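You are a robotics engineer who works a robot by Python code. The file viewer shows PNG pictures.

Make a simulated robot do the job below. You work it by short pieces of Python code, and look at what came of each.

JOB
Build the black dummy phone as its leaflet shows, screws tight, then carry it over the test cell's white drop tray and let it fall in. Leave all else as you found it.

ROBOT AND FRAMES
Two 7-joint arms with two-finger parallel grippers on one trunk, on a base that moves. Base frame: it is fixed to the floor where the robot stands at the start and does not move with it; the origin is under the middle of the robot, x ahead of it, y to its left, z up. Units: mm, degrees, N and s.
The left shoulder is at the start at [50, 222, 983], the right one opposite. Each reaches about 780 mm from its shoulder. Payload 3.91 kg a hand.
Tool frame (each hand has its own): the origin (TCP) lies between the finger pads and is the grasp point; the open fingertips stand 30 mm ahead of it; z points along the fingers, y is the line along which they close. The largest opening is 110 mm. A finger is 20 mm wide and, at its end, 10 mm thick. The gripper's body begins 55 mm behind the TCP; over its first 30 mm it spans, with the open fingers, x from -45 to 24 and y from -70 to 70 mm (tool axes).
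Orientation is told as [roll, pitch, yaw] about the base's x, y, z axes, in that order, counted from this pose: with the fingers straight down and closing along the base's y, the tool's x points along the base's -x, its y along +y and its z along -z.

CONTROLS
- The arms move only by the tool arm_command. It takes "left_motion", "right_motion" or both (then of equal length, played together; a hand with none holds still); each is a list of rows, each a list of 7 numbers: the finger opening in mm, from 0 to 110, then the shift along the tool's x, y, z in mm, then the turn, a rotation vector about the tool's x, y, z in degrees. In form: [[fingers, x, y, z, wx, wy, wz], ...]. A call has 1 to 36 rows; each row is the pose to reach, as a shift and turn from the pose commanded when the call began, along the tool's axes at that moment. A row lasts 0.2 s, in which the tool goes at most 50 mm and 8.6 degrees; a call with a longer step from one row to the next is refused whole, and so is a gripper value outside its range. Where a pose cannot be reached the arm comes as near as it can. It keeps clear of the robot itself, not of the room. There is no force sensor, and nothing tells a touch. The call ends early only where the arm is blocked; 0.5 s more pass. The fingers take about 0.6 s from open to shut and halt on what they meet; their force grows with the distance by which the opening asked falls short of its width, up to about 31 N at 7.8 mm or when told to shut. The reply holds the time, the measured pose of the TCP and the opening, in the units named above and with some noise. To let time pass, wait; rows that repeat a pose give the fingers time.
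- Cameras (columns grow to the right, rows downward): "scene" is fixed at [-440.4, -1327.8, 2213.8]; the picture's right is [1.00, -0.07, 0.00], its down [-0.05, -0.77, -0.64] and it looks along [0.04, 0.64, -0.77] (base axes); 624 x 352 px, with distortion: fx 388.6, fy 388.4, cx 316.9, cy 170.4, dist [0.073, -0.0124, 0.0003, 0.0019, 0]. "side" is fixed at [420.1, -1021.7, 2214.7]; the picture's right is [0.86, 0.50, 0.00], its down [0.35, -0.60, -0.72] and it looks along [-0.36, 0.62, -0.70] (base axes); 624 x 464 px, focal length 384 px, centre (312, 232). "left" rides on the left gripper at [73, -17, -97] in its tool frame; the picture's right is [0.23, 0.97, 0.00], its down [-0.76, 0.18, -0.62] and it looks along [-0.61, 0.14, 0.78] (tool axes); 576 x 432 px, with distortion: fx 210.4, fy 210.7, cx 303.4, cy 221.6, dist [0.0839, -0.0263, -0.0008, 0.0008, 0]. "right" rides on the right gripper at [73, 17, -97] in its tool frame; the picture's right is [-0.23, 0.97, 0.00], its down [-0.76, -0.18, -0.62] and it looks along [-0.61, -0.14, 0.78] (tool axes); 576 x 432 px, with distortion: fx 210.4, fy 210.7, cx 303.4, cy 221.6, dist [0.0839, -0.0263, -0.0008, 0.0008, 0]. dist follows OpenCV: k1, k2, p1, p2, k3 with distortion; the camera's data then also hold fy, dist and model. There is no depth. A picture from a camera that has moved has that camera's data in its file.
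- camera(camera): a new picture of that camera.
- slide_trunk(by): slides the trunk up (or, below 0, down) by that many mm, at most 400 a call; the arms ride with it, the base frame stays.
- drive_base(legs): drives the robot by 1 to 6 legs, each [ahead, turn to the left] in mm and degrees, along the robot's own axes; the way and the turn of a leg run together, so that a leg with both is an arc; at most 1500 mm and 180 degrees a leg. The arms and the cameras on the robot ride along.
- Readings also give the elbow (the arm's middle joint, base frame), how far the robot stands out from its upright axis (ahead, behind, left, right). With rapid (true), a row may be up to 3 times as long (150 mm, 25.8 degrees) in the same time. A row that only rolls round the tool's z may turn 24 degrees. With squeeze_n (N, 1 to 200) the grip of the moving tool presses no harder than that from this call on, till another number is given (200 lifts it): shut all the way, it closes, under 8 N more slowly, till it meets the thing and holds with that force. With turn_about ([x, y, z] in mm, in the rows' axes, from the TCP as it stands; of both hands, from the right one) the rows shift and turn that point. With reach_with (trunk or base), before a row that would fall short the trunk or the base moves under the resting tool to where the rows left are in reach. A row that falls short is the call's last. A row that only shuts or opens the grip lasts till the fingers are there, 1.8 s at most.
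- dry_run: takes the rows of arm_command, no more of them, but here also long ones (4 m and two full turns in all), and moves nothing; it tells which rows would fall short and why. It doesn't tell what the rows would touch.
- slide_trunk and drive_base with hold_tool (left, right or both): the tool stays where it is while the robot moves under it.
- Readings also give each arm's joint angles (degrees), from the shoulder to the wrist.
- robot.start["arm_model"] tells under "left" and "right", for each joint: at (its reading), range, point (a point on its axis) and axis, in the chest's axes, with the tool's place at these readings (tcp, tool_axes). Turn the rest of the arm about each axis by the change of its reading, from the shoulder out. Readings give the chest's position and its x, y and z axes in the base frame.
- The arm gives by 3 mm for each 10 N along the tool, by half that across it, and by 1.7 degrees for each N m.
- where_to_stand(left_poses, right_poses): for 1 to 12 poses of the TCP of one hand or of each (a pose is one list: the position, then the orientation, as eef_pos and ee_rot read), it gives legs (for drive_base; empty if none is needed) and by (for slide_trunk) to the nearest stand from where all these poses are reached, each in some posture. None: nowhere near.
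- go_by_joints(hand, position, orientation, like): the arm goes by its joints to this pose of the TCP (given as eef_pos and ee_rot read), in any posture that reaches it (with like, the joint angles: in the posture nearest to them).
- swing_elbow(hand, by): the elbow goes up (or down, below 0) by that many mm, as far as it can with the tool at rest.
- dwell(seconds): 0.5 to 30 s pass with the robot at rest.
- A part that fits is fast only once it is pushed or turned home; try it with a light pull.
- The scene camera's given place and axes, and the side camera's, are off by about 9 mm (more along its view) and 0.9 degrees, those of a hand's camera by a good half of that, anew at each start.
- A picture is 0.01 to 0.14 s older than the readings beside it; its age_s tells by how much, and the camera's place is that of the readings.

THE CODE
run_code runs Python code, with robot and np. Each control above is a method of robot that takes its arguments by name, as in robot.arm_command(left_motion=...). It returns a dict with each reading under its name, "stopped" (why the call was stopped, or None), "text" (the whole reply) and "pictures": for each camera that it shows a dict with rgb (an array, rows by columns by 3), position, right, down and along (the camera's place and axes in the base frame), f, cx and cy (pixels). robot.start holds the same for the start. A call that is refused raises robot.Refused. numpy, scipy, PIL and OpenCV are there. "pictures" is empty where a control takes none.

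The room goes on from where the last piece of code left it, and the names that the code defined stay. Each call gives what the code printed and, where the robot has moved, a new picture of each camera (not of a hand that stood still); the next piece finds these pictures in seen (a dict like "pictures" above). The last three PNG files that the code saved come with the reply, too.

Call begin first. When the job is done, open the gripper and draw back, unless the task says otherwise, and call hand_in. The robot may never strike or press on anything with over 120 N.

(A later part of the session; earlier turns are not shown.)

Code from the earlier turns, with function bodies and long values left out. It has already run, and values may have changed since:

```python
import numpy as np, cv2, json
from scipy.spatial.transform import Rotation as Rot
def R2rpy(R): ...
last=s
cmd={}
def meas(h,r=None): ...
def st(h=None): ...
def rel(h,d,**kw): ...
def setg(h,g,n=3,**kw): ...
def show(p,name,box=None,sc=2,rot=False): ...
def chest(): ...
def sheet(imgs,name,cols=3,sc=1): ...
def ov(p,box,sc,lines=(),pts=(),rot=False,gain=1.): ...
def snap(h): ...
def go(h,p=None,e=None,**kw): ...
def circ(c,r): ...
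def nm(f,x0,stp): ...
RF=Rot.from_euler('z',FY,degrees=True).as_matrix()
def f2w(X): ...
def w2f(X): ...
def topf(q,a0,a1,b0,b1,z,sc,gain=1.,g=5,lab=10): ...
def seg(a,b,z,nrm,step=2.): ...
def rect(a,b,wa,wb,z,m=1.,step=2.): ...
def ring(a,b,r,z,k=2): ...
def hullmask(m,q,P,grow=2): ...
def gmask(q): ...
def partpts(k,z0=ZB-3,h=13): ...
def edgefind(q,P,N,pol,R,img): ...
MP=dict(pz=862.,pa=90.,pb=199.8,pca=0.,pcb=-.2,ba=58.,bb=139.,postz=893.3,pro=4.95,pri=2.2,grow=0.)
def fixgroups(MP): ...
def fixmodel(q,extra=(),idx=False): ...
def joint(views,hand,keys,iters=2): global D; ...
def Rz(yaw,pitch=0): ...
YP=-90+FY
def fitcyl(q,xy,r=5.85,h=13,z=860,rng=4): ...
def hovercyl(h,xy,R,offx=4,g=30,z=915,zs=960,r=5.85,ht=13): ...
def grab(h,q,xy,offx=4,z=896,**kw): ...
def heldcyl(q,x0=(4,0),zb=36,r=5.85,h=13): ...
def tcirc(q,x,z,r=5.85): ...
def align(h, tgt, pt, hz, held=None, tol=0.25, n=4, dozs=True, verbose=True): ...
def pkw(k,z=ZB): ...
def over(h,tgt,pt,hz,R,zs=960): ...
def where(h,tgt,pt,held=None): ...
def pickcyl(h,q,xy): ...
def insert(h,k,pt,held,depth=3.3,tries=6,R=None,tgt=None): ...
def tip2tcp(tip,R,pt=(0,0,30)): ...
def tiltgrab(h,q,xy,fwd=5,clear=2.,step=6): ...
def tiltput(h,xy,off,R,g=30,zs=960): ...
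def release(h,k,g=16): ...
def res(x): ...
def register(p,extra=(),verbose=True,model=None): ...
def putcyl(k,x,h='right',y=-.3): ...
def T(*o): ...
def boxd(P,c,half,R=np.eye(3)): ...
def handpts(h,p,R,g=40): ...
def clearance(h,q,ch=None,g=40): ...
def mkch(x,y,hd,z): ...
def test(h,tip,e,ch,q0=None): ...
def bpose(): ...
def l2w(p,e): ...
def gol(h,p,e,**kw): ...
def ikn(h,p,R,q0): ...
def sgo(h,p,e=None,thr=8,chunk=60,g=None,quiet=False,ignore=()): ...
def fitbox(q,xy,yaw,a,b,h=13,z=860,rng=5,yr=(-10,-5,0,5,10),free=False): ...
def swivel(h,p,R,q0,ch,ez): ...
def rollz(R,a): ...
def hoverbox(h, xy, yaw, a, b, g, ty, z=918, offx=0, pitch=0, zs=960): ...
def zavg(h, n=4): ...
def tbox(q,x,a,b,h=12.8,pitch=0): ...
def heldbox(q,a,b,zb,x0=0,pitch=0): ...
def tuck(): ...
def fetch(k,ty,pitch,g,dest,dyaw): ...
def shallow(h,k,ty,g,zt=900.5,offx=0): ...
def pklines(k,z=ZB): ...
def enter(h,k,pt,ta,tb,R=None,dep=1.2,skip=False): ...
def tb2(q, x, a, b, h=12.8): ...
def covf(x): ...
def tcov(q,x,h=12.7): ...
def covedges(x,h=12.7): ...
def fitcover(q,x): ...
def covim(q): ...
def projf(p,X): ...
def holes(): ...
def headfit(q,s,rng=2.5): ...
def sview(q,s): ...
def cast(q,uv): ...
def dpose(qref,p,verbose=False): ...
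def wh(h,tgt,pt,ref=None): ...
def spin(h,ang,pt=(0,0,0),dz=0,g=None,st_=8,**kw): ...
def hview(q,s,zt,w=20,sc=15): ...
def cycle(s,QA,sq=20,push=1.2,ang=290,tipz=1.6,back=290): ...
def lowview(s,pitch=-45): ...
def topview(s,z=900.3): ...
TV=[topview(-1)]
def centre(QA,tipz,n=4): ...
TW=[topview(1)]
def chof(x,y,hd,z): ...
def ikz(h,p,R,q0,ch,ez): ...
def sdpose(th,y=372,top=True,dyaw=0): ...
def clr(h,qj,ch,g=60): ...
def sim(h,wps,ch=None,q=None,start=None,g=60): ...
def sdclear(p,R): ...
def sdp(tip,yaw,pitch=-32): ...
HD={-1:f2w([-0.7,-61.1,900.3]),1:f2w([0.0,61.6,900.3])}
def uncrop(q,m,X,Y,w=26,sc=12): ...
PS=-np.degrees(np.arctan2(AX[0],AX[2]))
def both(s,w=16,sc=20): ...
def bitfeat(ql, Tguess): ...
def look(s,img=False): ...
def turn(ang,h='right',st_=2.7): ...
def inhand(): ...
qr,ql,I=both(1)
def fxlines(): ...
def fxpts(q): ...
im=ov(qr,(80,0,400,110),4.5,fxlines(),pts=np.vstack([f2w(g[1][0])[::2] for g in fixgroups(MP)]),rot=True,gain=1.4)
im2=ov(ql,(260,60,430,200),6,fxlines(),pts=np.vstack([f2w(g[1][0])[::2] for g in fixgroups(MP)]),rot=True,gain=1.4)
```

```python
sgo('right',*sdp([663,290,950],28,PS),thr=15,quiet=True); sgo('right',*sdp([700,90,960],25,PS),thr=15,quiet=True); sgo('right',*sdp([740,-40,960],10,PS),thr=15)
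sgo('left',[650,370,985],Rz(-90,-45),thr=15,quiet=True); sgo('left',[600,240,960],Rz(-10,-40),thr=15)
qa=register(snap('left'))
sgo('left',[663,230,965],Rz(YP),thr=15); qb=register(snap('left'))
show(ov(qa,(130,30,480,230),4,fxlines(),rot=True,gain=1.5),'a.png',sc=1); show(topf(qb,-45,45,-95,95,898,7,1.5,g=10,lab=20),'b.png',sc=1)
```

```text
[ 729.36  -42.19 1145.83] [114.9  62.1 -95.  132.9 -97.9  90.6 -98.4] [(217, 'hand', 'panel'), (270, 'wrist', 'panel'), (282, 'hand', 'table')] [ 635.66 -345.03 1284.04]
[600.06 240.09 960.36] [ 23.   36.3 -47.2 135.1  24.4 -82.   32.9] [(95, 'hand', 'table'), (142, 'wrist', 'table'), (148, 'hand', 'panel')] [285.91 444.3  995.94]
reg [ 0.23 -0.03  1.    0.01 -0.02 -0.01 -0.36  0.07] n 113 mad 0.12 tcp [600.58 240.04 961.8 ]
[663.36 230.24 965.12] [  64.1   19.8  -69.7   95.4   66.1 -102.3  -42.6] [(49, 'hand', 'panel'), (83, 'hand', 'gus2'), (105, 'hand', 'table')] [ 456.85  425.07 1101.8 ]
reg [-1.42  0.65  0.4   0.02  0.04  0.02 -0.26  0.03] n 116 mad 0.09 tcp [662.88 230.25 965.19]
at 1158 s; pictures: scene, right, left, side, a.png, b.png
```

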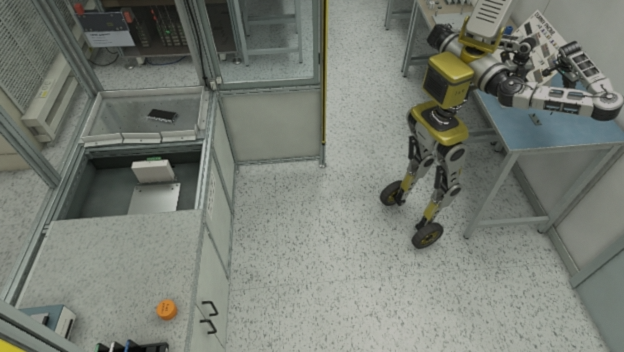

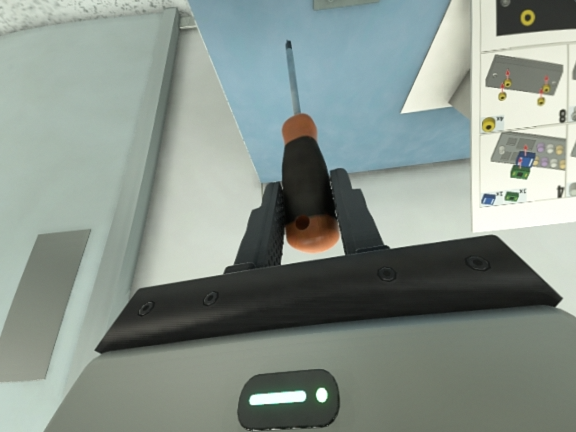

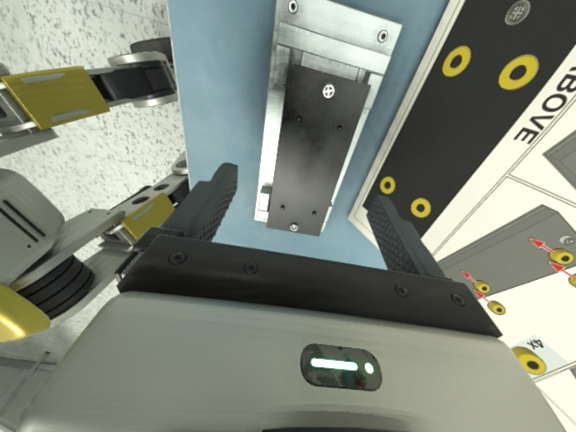

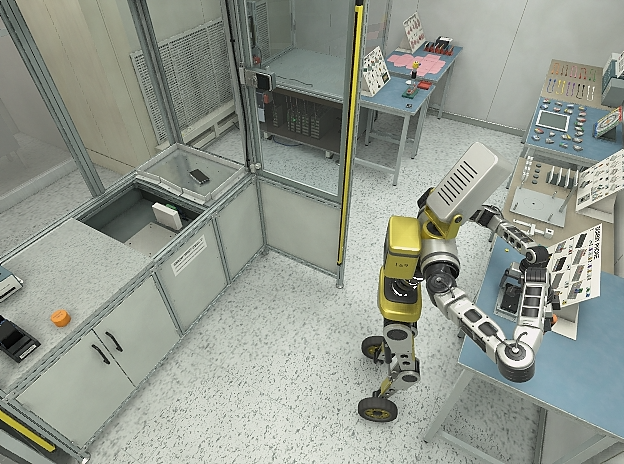

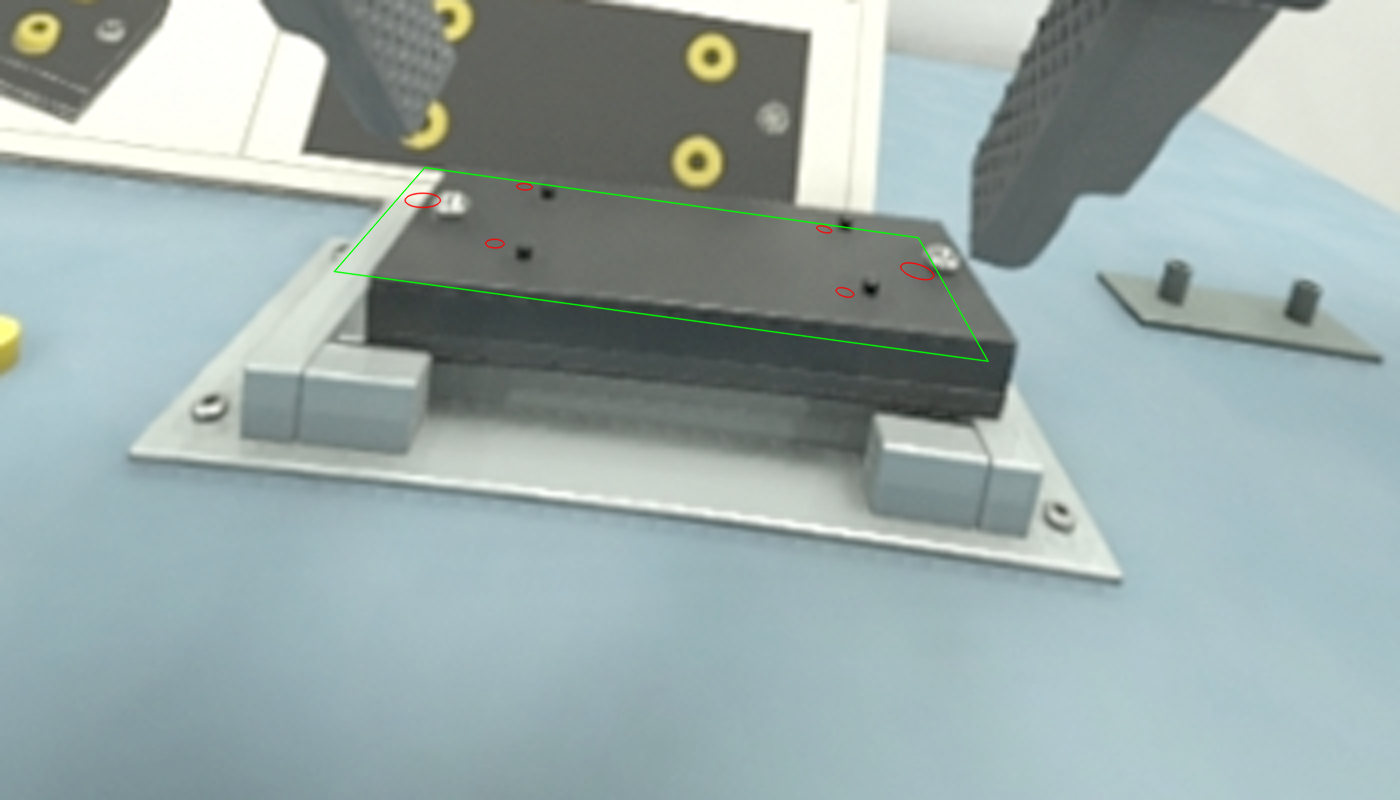

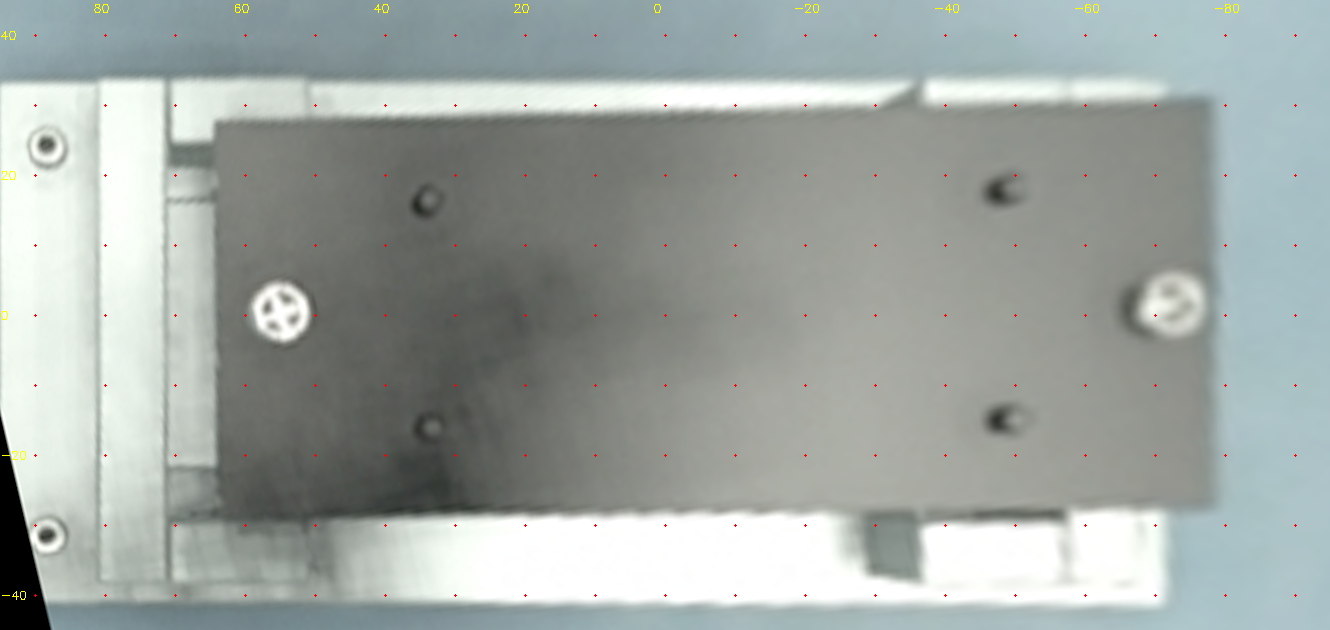

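```python
Rp=Rz(YP+.25)
go('left',f2w([0.5,-8,935]),Rp,g=80,step=12); go('left',f2w([0.5,-8,916]),Rp,step=6)
q=register(snap('left')); print(w2f(q['tcp'][0])); QP=q
e=f2w([0.5,-8,915])-q['tcp'][0]; rel('left',e*.8,step=2)
setg('left',0,2,squeeze_n=15); print(last['left_opening'])
rel('left',[0,0,.7],step=1); rel('left',RF@[-0.6,6.8,0],step=1.2)
q=dpose(QP,snap('left')); print(w2f(q['tcp'][0])); I=[topf(q,-45,45,-95,95,898,6,1.5,g=10,lab=20)]
rel('left',[0,0,-3.5],step=.7)
q=register(snap('left')); print(w2f(q['tcp'][0]),w2f(cmd['left'][0])); I+=[topf(q,-45,45,-95,95,896,6,1.5,g=10,lab=20)]
sheet(I,'a.png',1)
```

```text
reg [-0.94 -0.03  0.49  0.01  0.02  0.01 -0.29  0.07] n 54 mad 0.22 tcp [664.04 227.25 917.17]
[  0.36  -8.55 917.17]
57.8
[ -0.47  -1.06 916.68]
reg [-0.48 -0.43  0.74 -0.    0.01 -0.   -0.32  0.09] n 47 mad 0.12 tcp [662.9  234.59 914.28]
[ -0.71  -1.2  914.28] [  0.44  -0.82 911.86]
at 1166 s; pictures: scene, left, side, a.png
```

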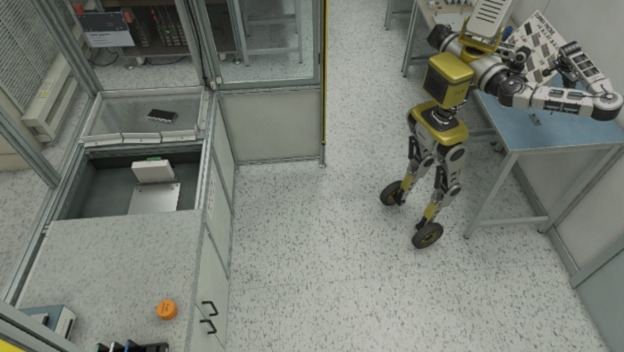

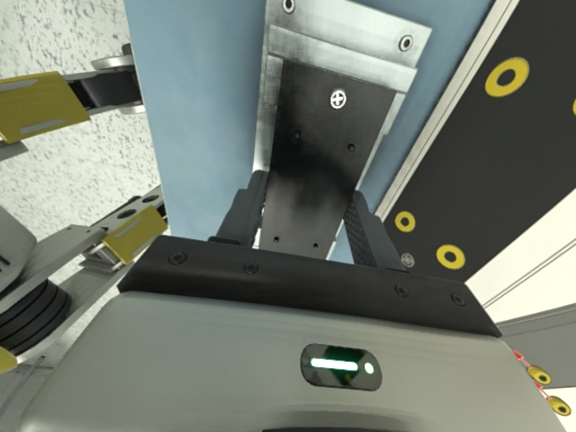

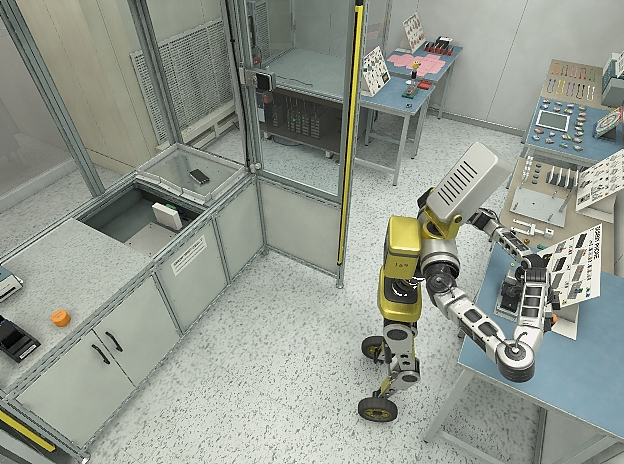

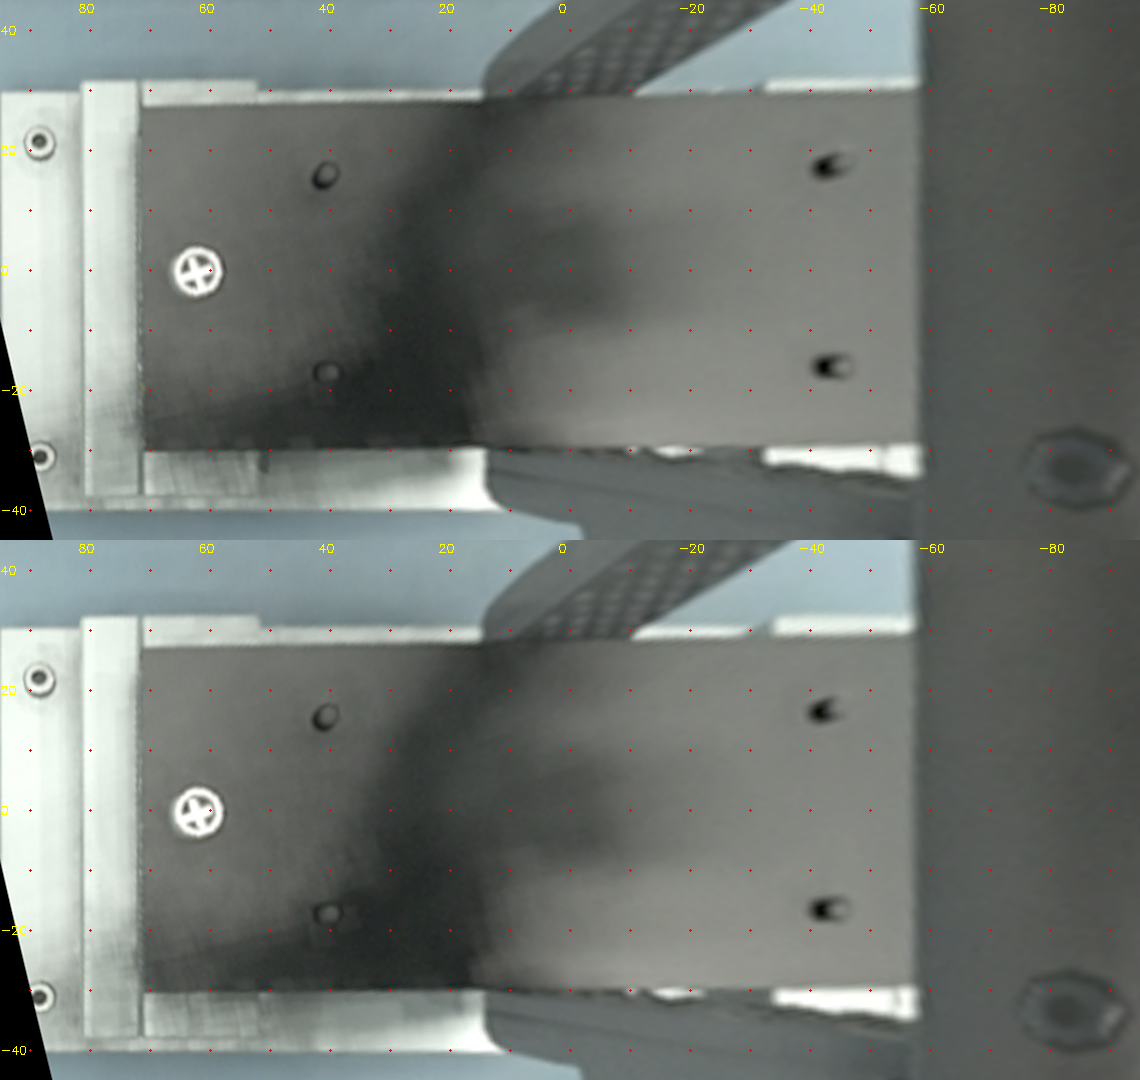

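```python
rel('left',[0,0,-.8],step=.8); setg('left',80,2); rel('left',[0,0,45],step=12)
sgo('left',[600,240,960],Rz(-10,-40),thr=15); qa=register(snap('left'))
show(ov(qa,(130,30,480,230),4,fxlines(),rot=True,gain=1.5),'a.png',sc=1)
```

```text
[599.88 240.06 960.51] [ 28.   39.7 -52.9 135.2  25.1 -79.7  37.9] [(96, 'hand', 'table'), (142, 'wrist', 'table'), (150, 'hand', 'panel')] [ 293.51  462.16 1015.16]
reg [ 0.33 -0.61  0.14 -0.01 -0.01 -0.02 -0.37  0.1 ] n 117 mad 0.09 tcp [600.24 239.96 961.76]
at 1176 s; pictures: scene, left, side, a.png
```

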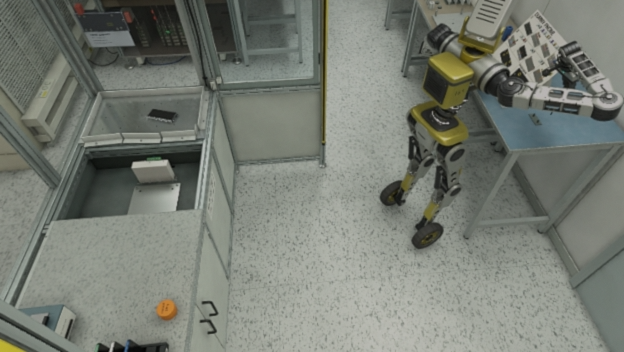

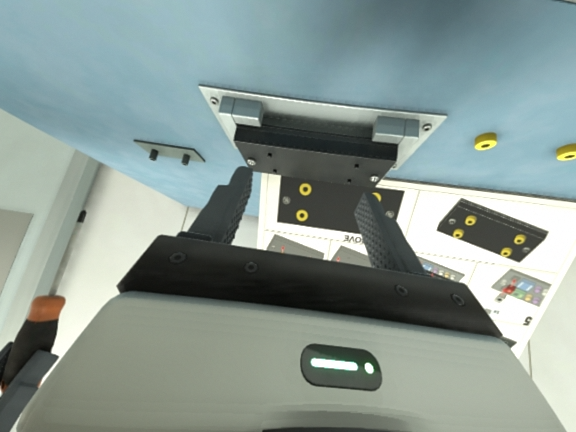

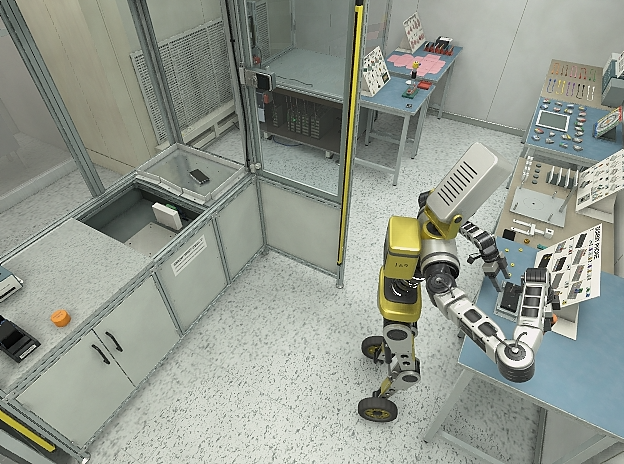

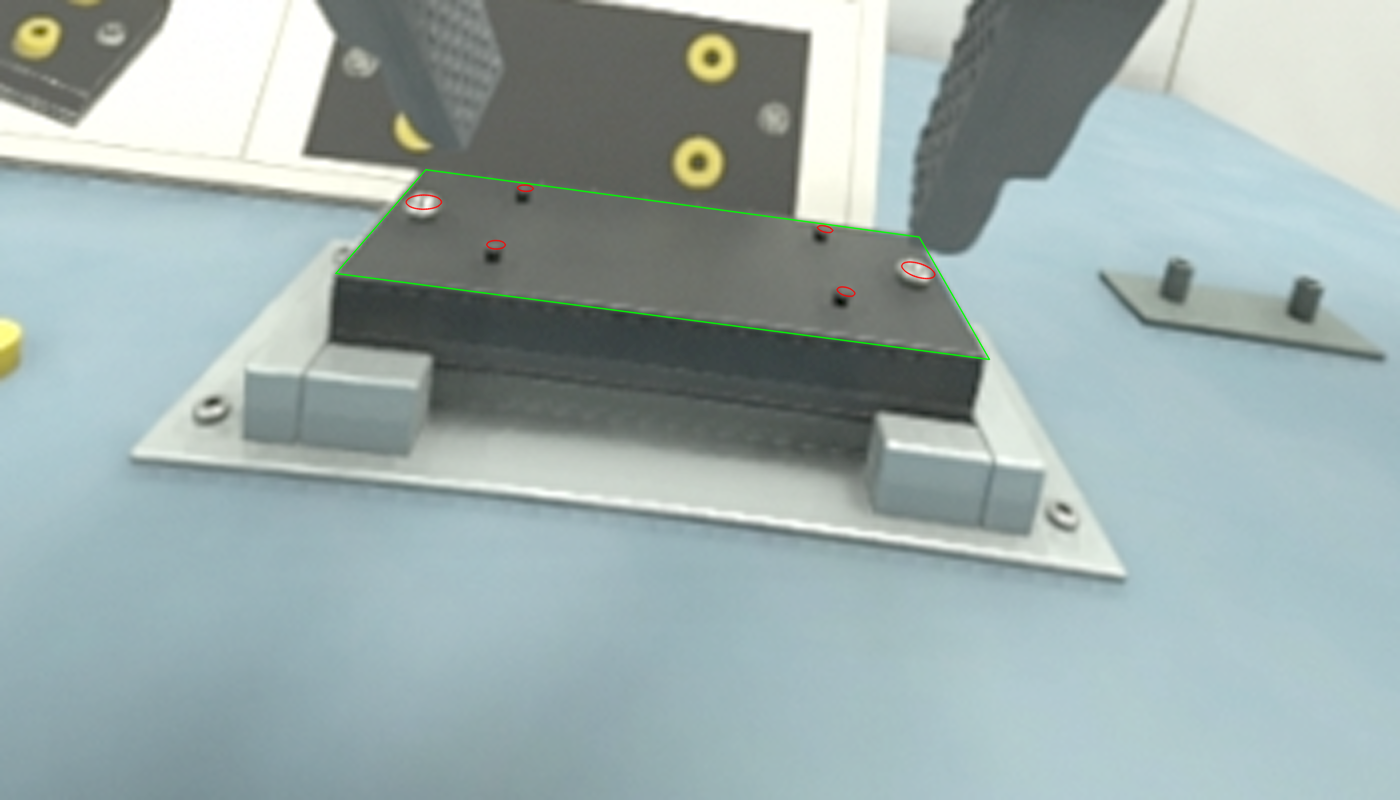

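```python
def ltop(s):
    b=-61 if s<0 else 61
    sgo('left',f2w([17,b-73,950]),Rz(YP),thr=12,quiet=True,g=60); go('left',f2w([17,b-73,936]),step=8)
    q=register(snap('left'),verbose=False); im=topf(q,-9,7,b-8,b+8,900.3,25,1.,g=5,lab=5); go('left',f2w([17,b-73,950]),step=8); return q,im
TL=[ltop(-1),ltop(1)]
sheet([TV[-1][1],TW[-1][1],TL[0][1],TL[1][1]],'a.png',2)
```

```text
at 1189 s; pictures: scene, left, side, a.png
```

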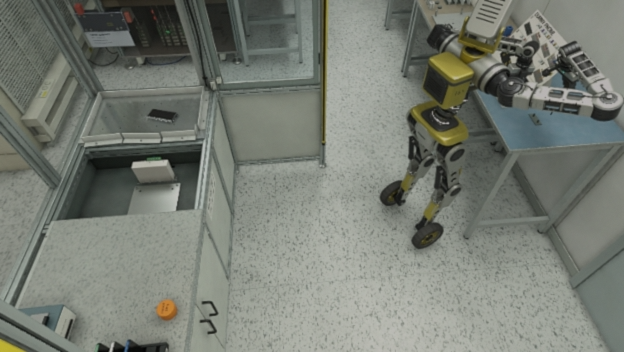

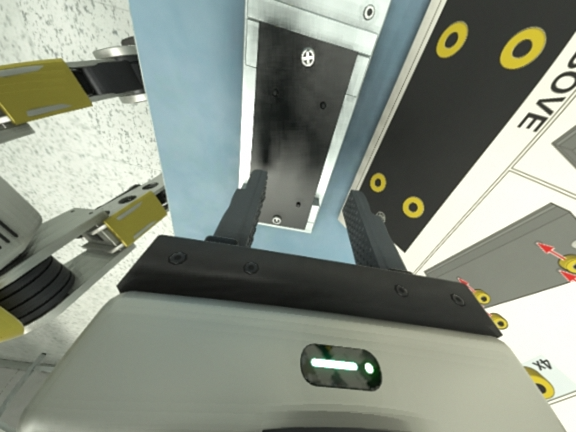

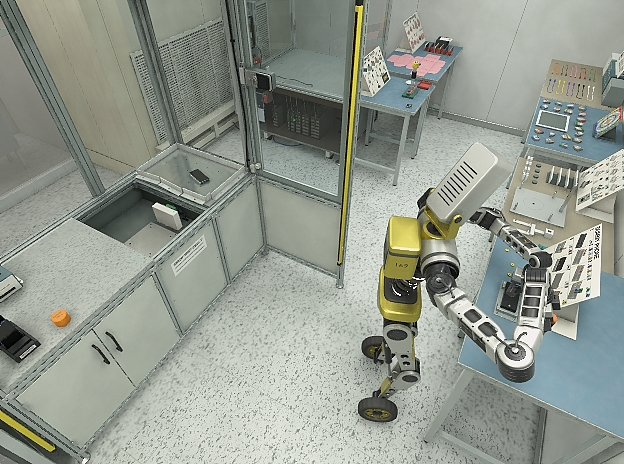

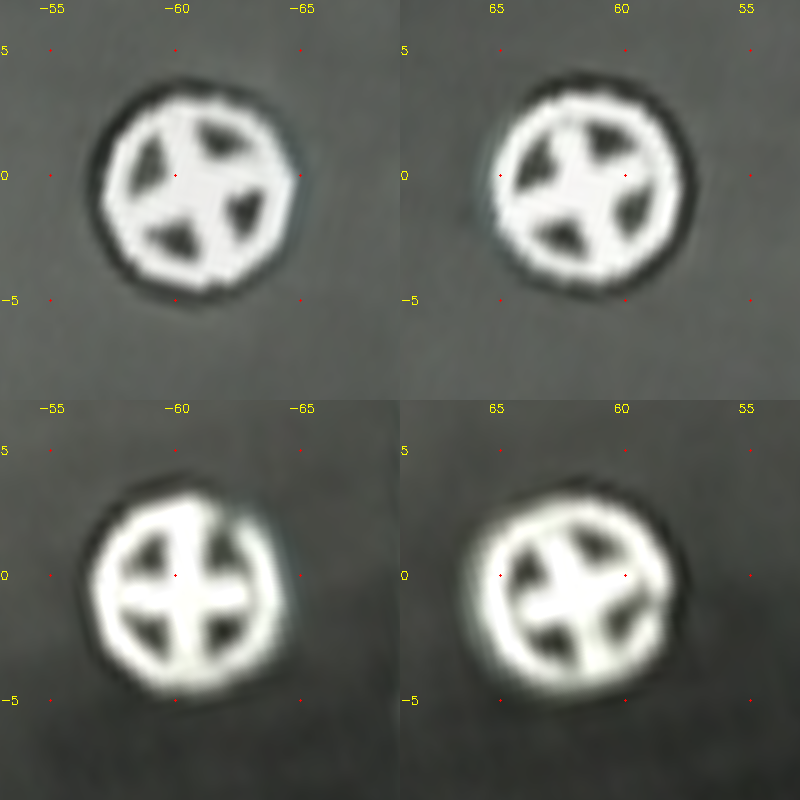

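```python
HD[1]=f2w([-0.6,62.0,900.3])
sgo('left',[663,330,975],Rz(YP,-50),thr=12,g=35,quiet=True); go('left',[662.5,316,932],step=10)
q=register(snap('left')); e=np.array([662.5,315.6,925.0])-q['tcp'][0]; rel('left',e,step=2); QL=register(snap('left')); st('left')
sgo('right',*sdp([700,90,960],25,PS),thr=15,quiet=True); sgo('right',*sdp([663,240,950],28,PS),thr=15,quiet=True); sgo('right',*sdp(HD[1]+[0,-12,35],28,PS),thr=15,quiet=True)
go('right',*sdp(HD[1]+[0,0,18],28,PS),step=6)
qr,ql,I=both(1,w=24,sc=13); sheet(I,'a.png',2); st('right')
```

```text
reg [-0.32 -0.45  0.13 -0.    0.    0.02 -0.33  0.09] n 73 mad 0.19 tcp [660.63 313.7  931.1 ]
reg [-0.37 -0.82  0.92 -0.02  0.    0.   -0.32  0.12] n 73 mad 0.11 tcp [663.34 315.6  926.51]
left pos [662.8 316.3 925. ] rot [  0.3 -50.  -89.7] open 34.9 cmd [663.77 317.33 925.57] J [ 46.4  32.3 -46.4  71.5 101.  -88.9 -86.6] elb [ 373.1  458.6 1049.8]
tip-head by readings [-0.8   1.32 17.87] cmd [-0.33  0.23 17.77]
right pos [ 652.   293.2 1103.4] rot [  0.  -28.2  28.2] open 32.5 cmd [ 652.65  292.65 1103.92] J [ 106.4   -3.2  -96.9   88.7 -101.9   80.7  -92.4] elb [ 660.2  -23.7 1302.5]
at 1203 s; pictures: scene, right, left, side, a.png
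```

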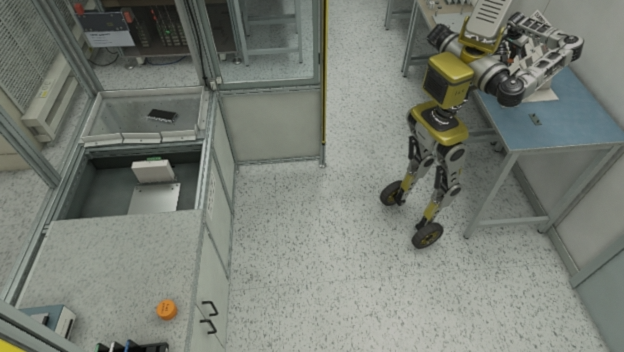

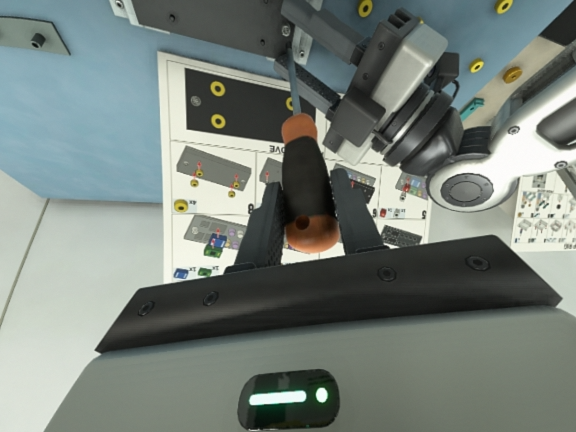

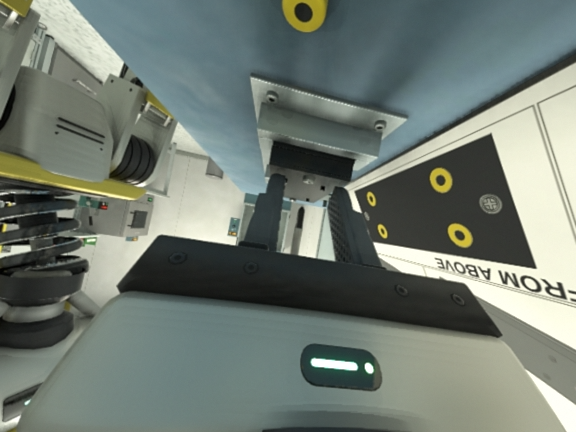

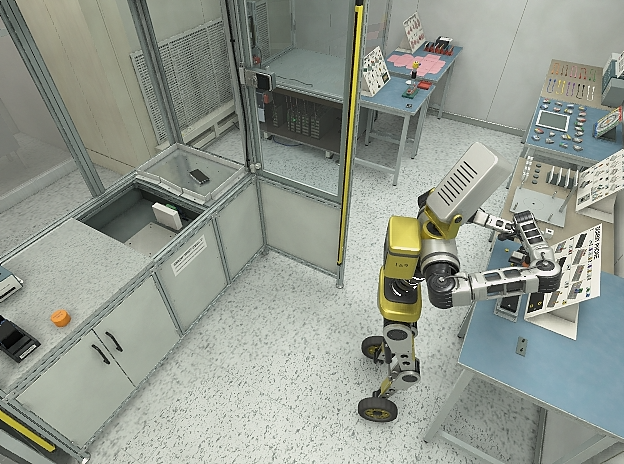

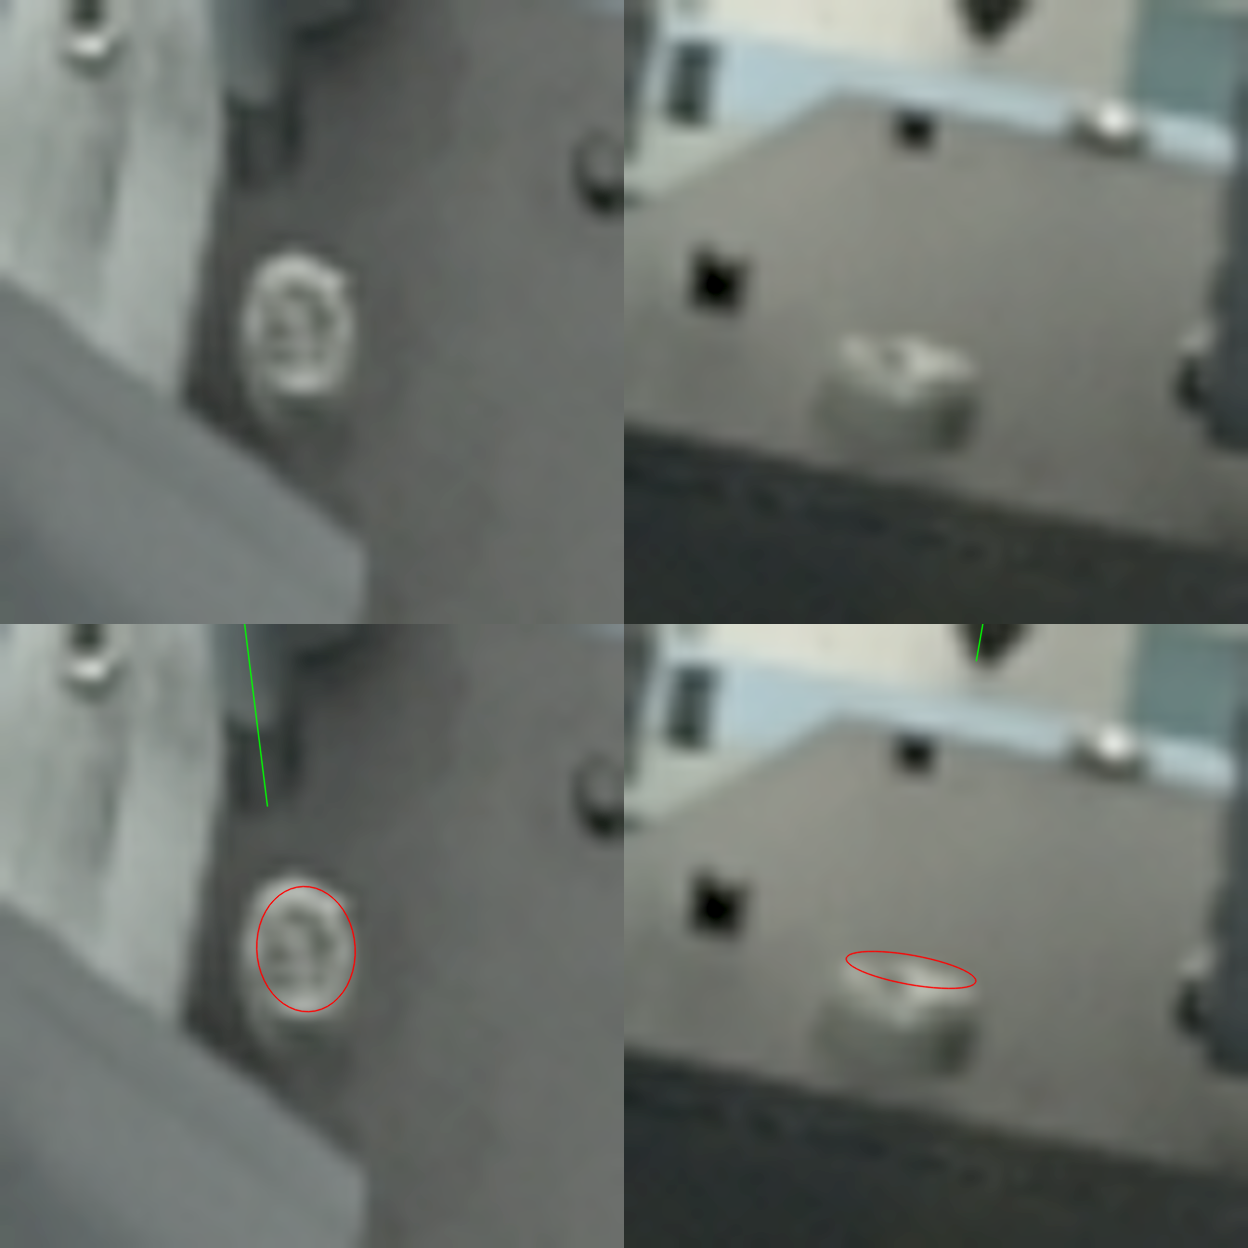

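```python
rel('right',[1.3,-0.5,-13.5],step=4)
qr,ql,I=both(1); sheet(I,'a.png',2); st('right')
```

```text
tip-head by readings [ 0.93 -0.07  3.98] cmd [ 0.97 -0.27  4.27]
right pos [ 652.8  291.2 1090.6] rot [  0.  -28.2  28.3] open 32.5 cmd [ 653.95  292.15 1090.42] J [ 105.1   -3.2  -98.2   88.9 -103.2   79.6  -91.8] elb [ 662.3  -22.7 1295.9]
at 1205 s; pictures: scene, right, side, a.png
```

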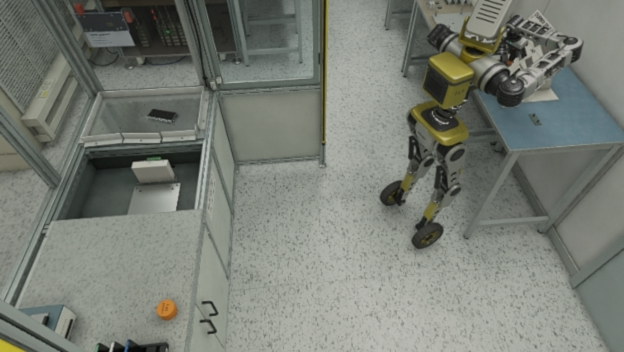

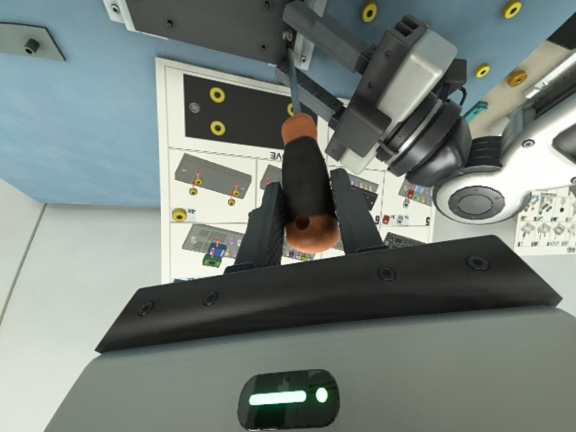

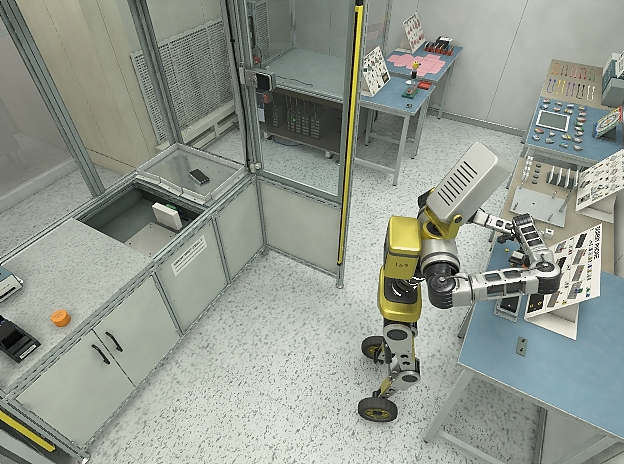

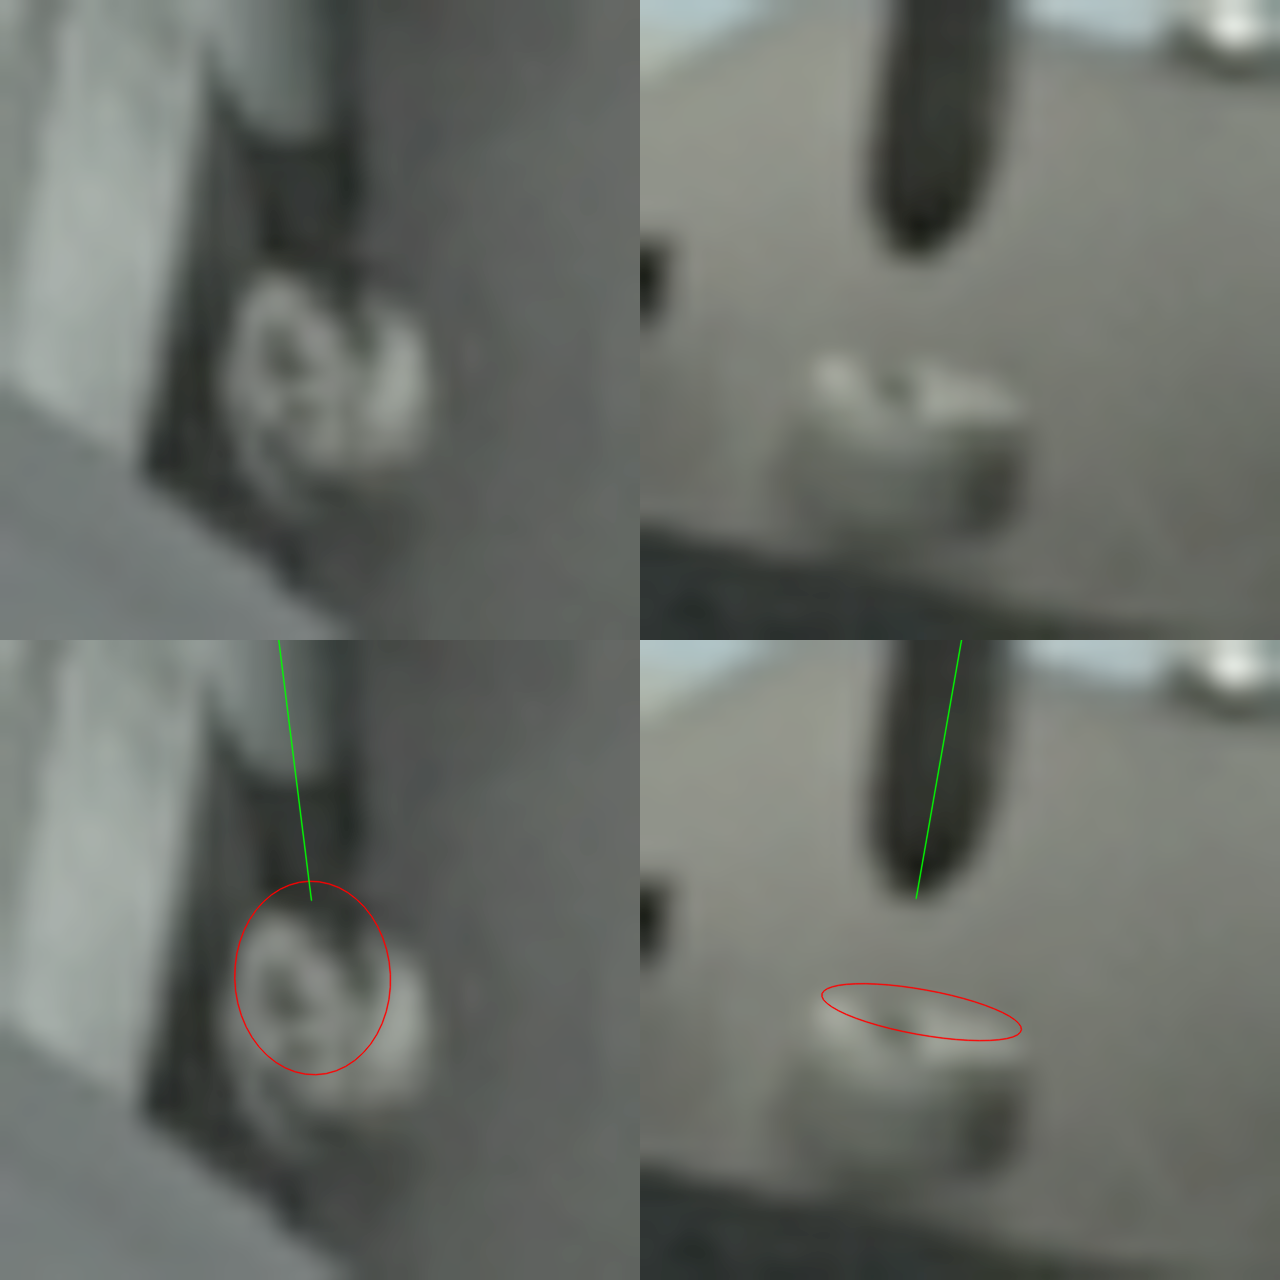

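```python
rel('right',[-0.7,-0.6,-1.5],step=1); I=[look(1)]
for i in range(5):
    rel('right',[0,0,-1.6],step=.8); I.append(look(1))
sheet(I,'a.png',3); inhand();
```

```text
bit x -0.01 z 2.70 | cmd [ 0.27 -0.87  2.77] rotlag [-0.    0.01  0.08] read [-0.95  1.45 -0.22] 32.5
bit x -0.26 z 2.02 | cmd [ 0.27 -0.87  1.17] rotlag [-0.    0.01  0.18] read [ 0.55  0.15 -0.22] 32.5
bit x 0.78 z 0.02 | cmd [ 0.27 -0.87 -0.43] rotlag [-0.    0.01  0.08] read [1.05 1.25 0.18] 32.5
bit x 0.58 z -1.37 | cmd [ 0.27 -0.87 -2.03] rotlag [0.07 0.05 0.13] read [ 0.75  0.15 -0.82] 32.5
bit x 0.30 z -1.88 | cmd [ 0.27 -0.87 -3.63] rotlag [0.07 0.05 0.13] read [0.45 0.15 0.38] 32.5
bit x 0.39 z -2.12 | cmd [ 0.27 -0.87 -5.23] rotlag [ 0.12 -0.04  0.03] read [-0.75 -0.05  2.78] 32.4
   hole du,dv / neck du,dv [-1.33  0.17 -0.17  0.  ]
at 1209 s; pictures: scene, right, side, a.png
```

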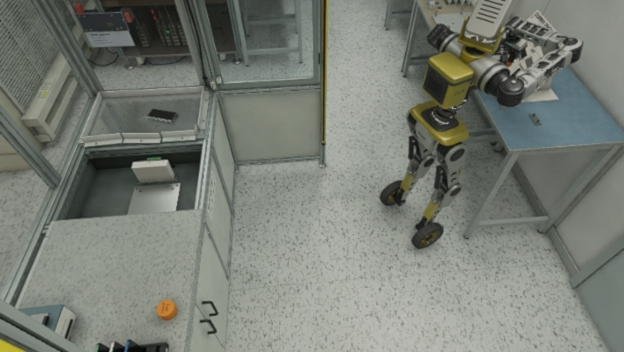

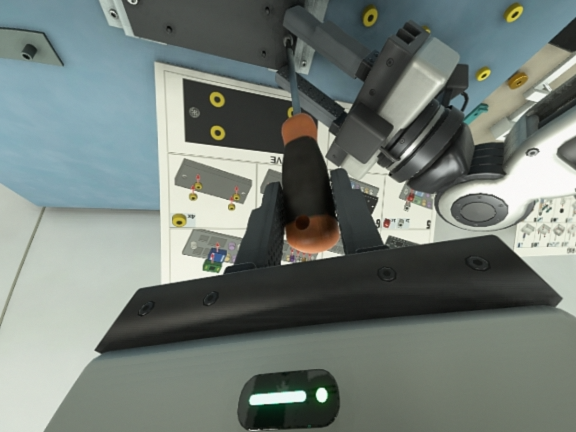

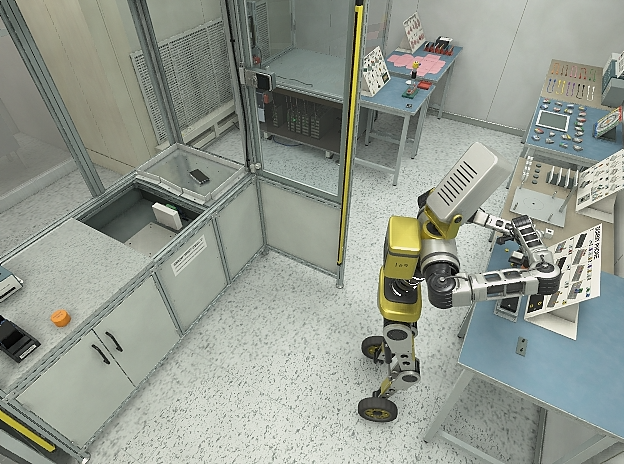

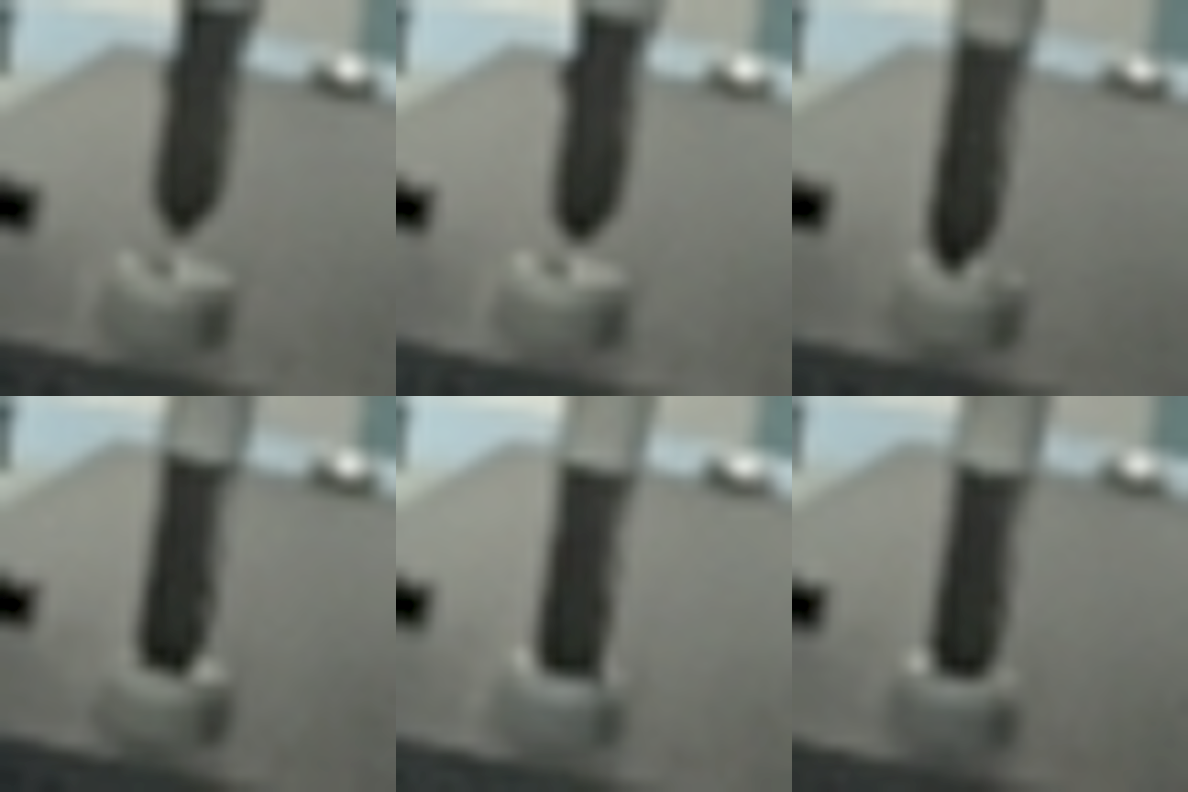

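```python
def ylag(): return Rot.from_matrix(meas('right')[1]@cmd['right'][1].T).as_rotvec(degrees=True)[2]
rel('right',[0,0,-.6],step=.6); I=[]
for a in(8,8,8,6,6,4,4,3,3,3):
    turn(a); print('yaw',round(R2rpy(cmd['right'][1])[2],1),end=' '); I.append(look(1)); inhand()
    if ylag()>1.7: break
sheet(I[-6:],'a.png',3); st('right')
```

```text
yaw 20.1 bit x 0.33 z -2.15 | cmd [ 0.27 -0.87 -5.83] rotlag [ 0.1  -0.27 -0.22] read [-0.6   0.28  2.78] 32.5
   hole du,dv / neck du,dv [-1.17  0.   -0.17  0.  ]
yaw 12.1 bit x 0.17 z -2.98 | cmd [ 0.27 -0.87 -5.83] rotlag [ 0.06 -0.28  0.28] read [-0.44  1.74  2.68] 32.5
   hole du,dv / neck du,dv [-1.17  0.   -0.17  0.  ]
yaw 4.1 bit x 0.20 z -3.10 | cmd [ 0.27 -0.87 -5.83] rotlag [ 0.12 -0.48  0.03] read [-1.08 -0.05  1.88] 32.5
   hole du,dv / neck du,dv [-1.    0.17  0.17 -0.17]
yaw -1.9 bit x 0.29 z -3.11 | cmd [ 0.27 -0.87 -5.83] rotlag [ 0.16 -0.5  -0.02] read [0.37 0.32 2.48] 32.5
   hole du,dv / neck du,dv [-1.17  0.33  0.    0.  ]
yaw -7.9 bit x 0.68 z -3.02 | cmd [ 0.27 -0.87 -5.83] rotlag [ 0.04 -0.4   0.53] read [0.41 1.29 1.68] 32.5
   hole du,dv / neck du,dv [-1.17  0.33  0.    0.  ]
yaw -11.9 bit x 0.99 z -3.23 | cmd [ 0.27 -0.87 -5.83] rotlag [-0.01 -0.5   0.73] read [-0.    0.24  1.78] 32.5
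   hole du,dv / neck du,dv [-1.    0.33 -0.17  0.  ]
yaw -15.9 bit x 1.14 z -3.24 | cmd [ 0.27 -0.87 -5.83] rotlag [-0.16 -0.57  0.78] read [1.34 2.1  2.28] 32.5
   hole du,dv / neck du,dv [-1.17  0.5  -0.17  0.  ]
yaw -18.9 bit x 0.87 z -3.11 | cmd [ 0.27 -0.87 -5.83] rotlag [-0.04 -0.4   0.63] read [0.68 0.15 3.88] 32.5
   hole du,dv / neck du,dv [-1.17  0.5   0.17 -0.17]
yaw -21.9 bit x 0.98 z -3.23 | cmd [ 0.27 -0.87 -5.83] rotlag [-0.09 -0.49  2.03] read [-1.7   1.61  1.38] 33.0
   hole du,dv / neck du,dv [-1.83  0.33  0.33  0.  ]
right pos [ 650.8  302.3 1081.7] rot [  0.1 -28.7 -19.9] open 33.0 cmd [ 652.5   300.69 1080.32] J [ 103.4  -20.4 -100.4   63.   -96.    98.4  -57.5] elb [ 611.5   50.6 1280.7]
at 1216 s; pictures: scene, right, side, a.png
```

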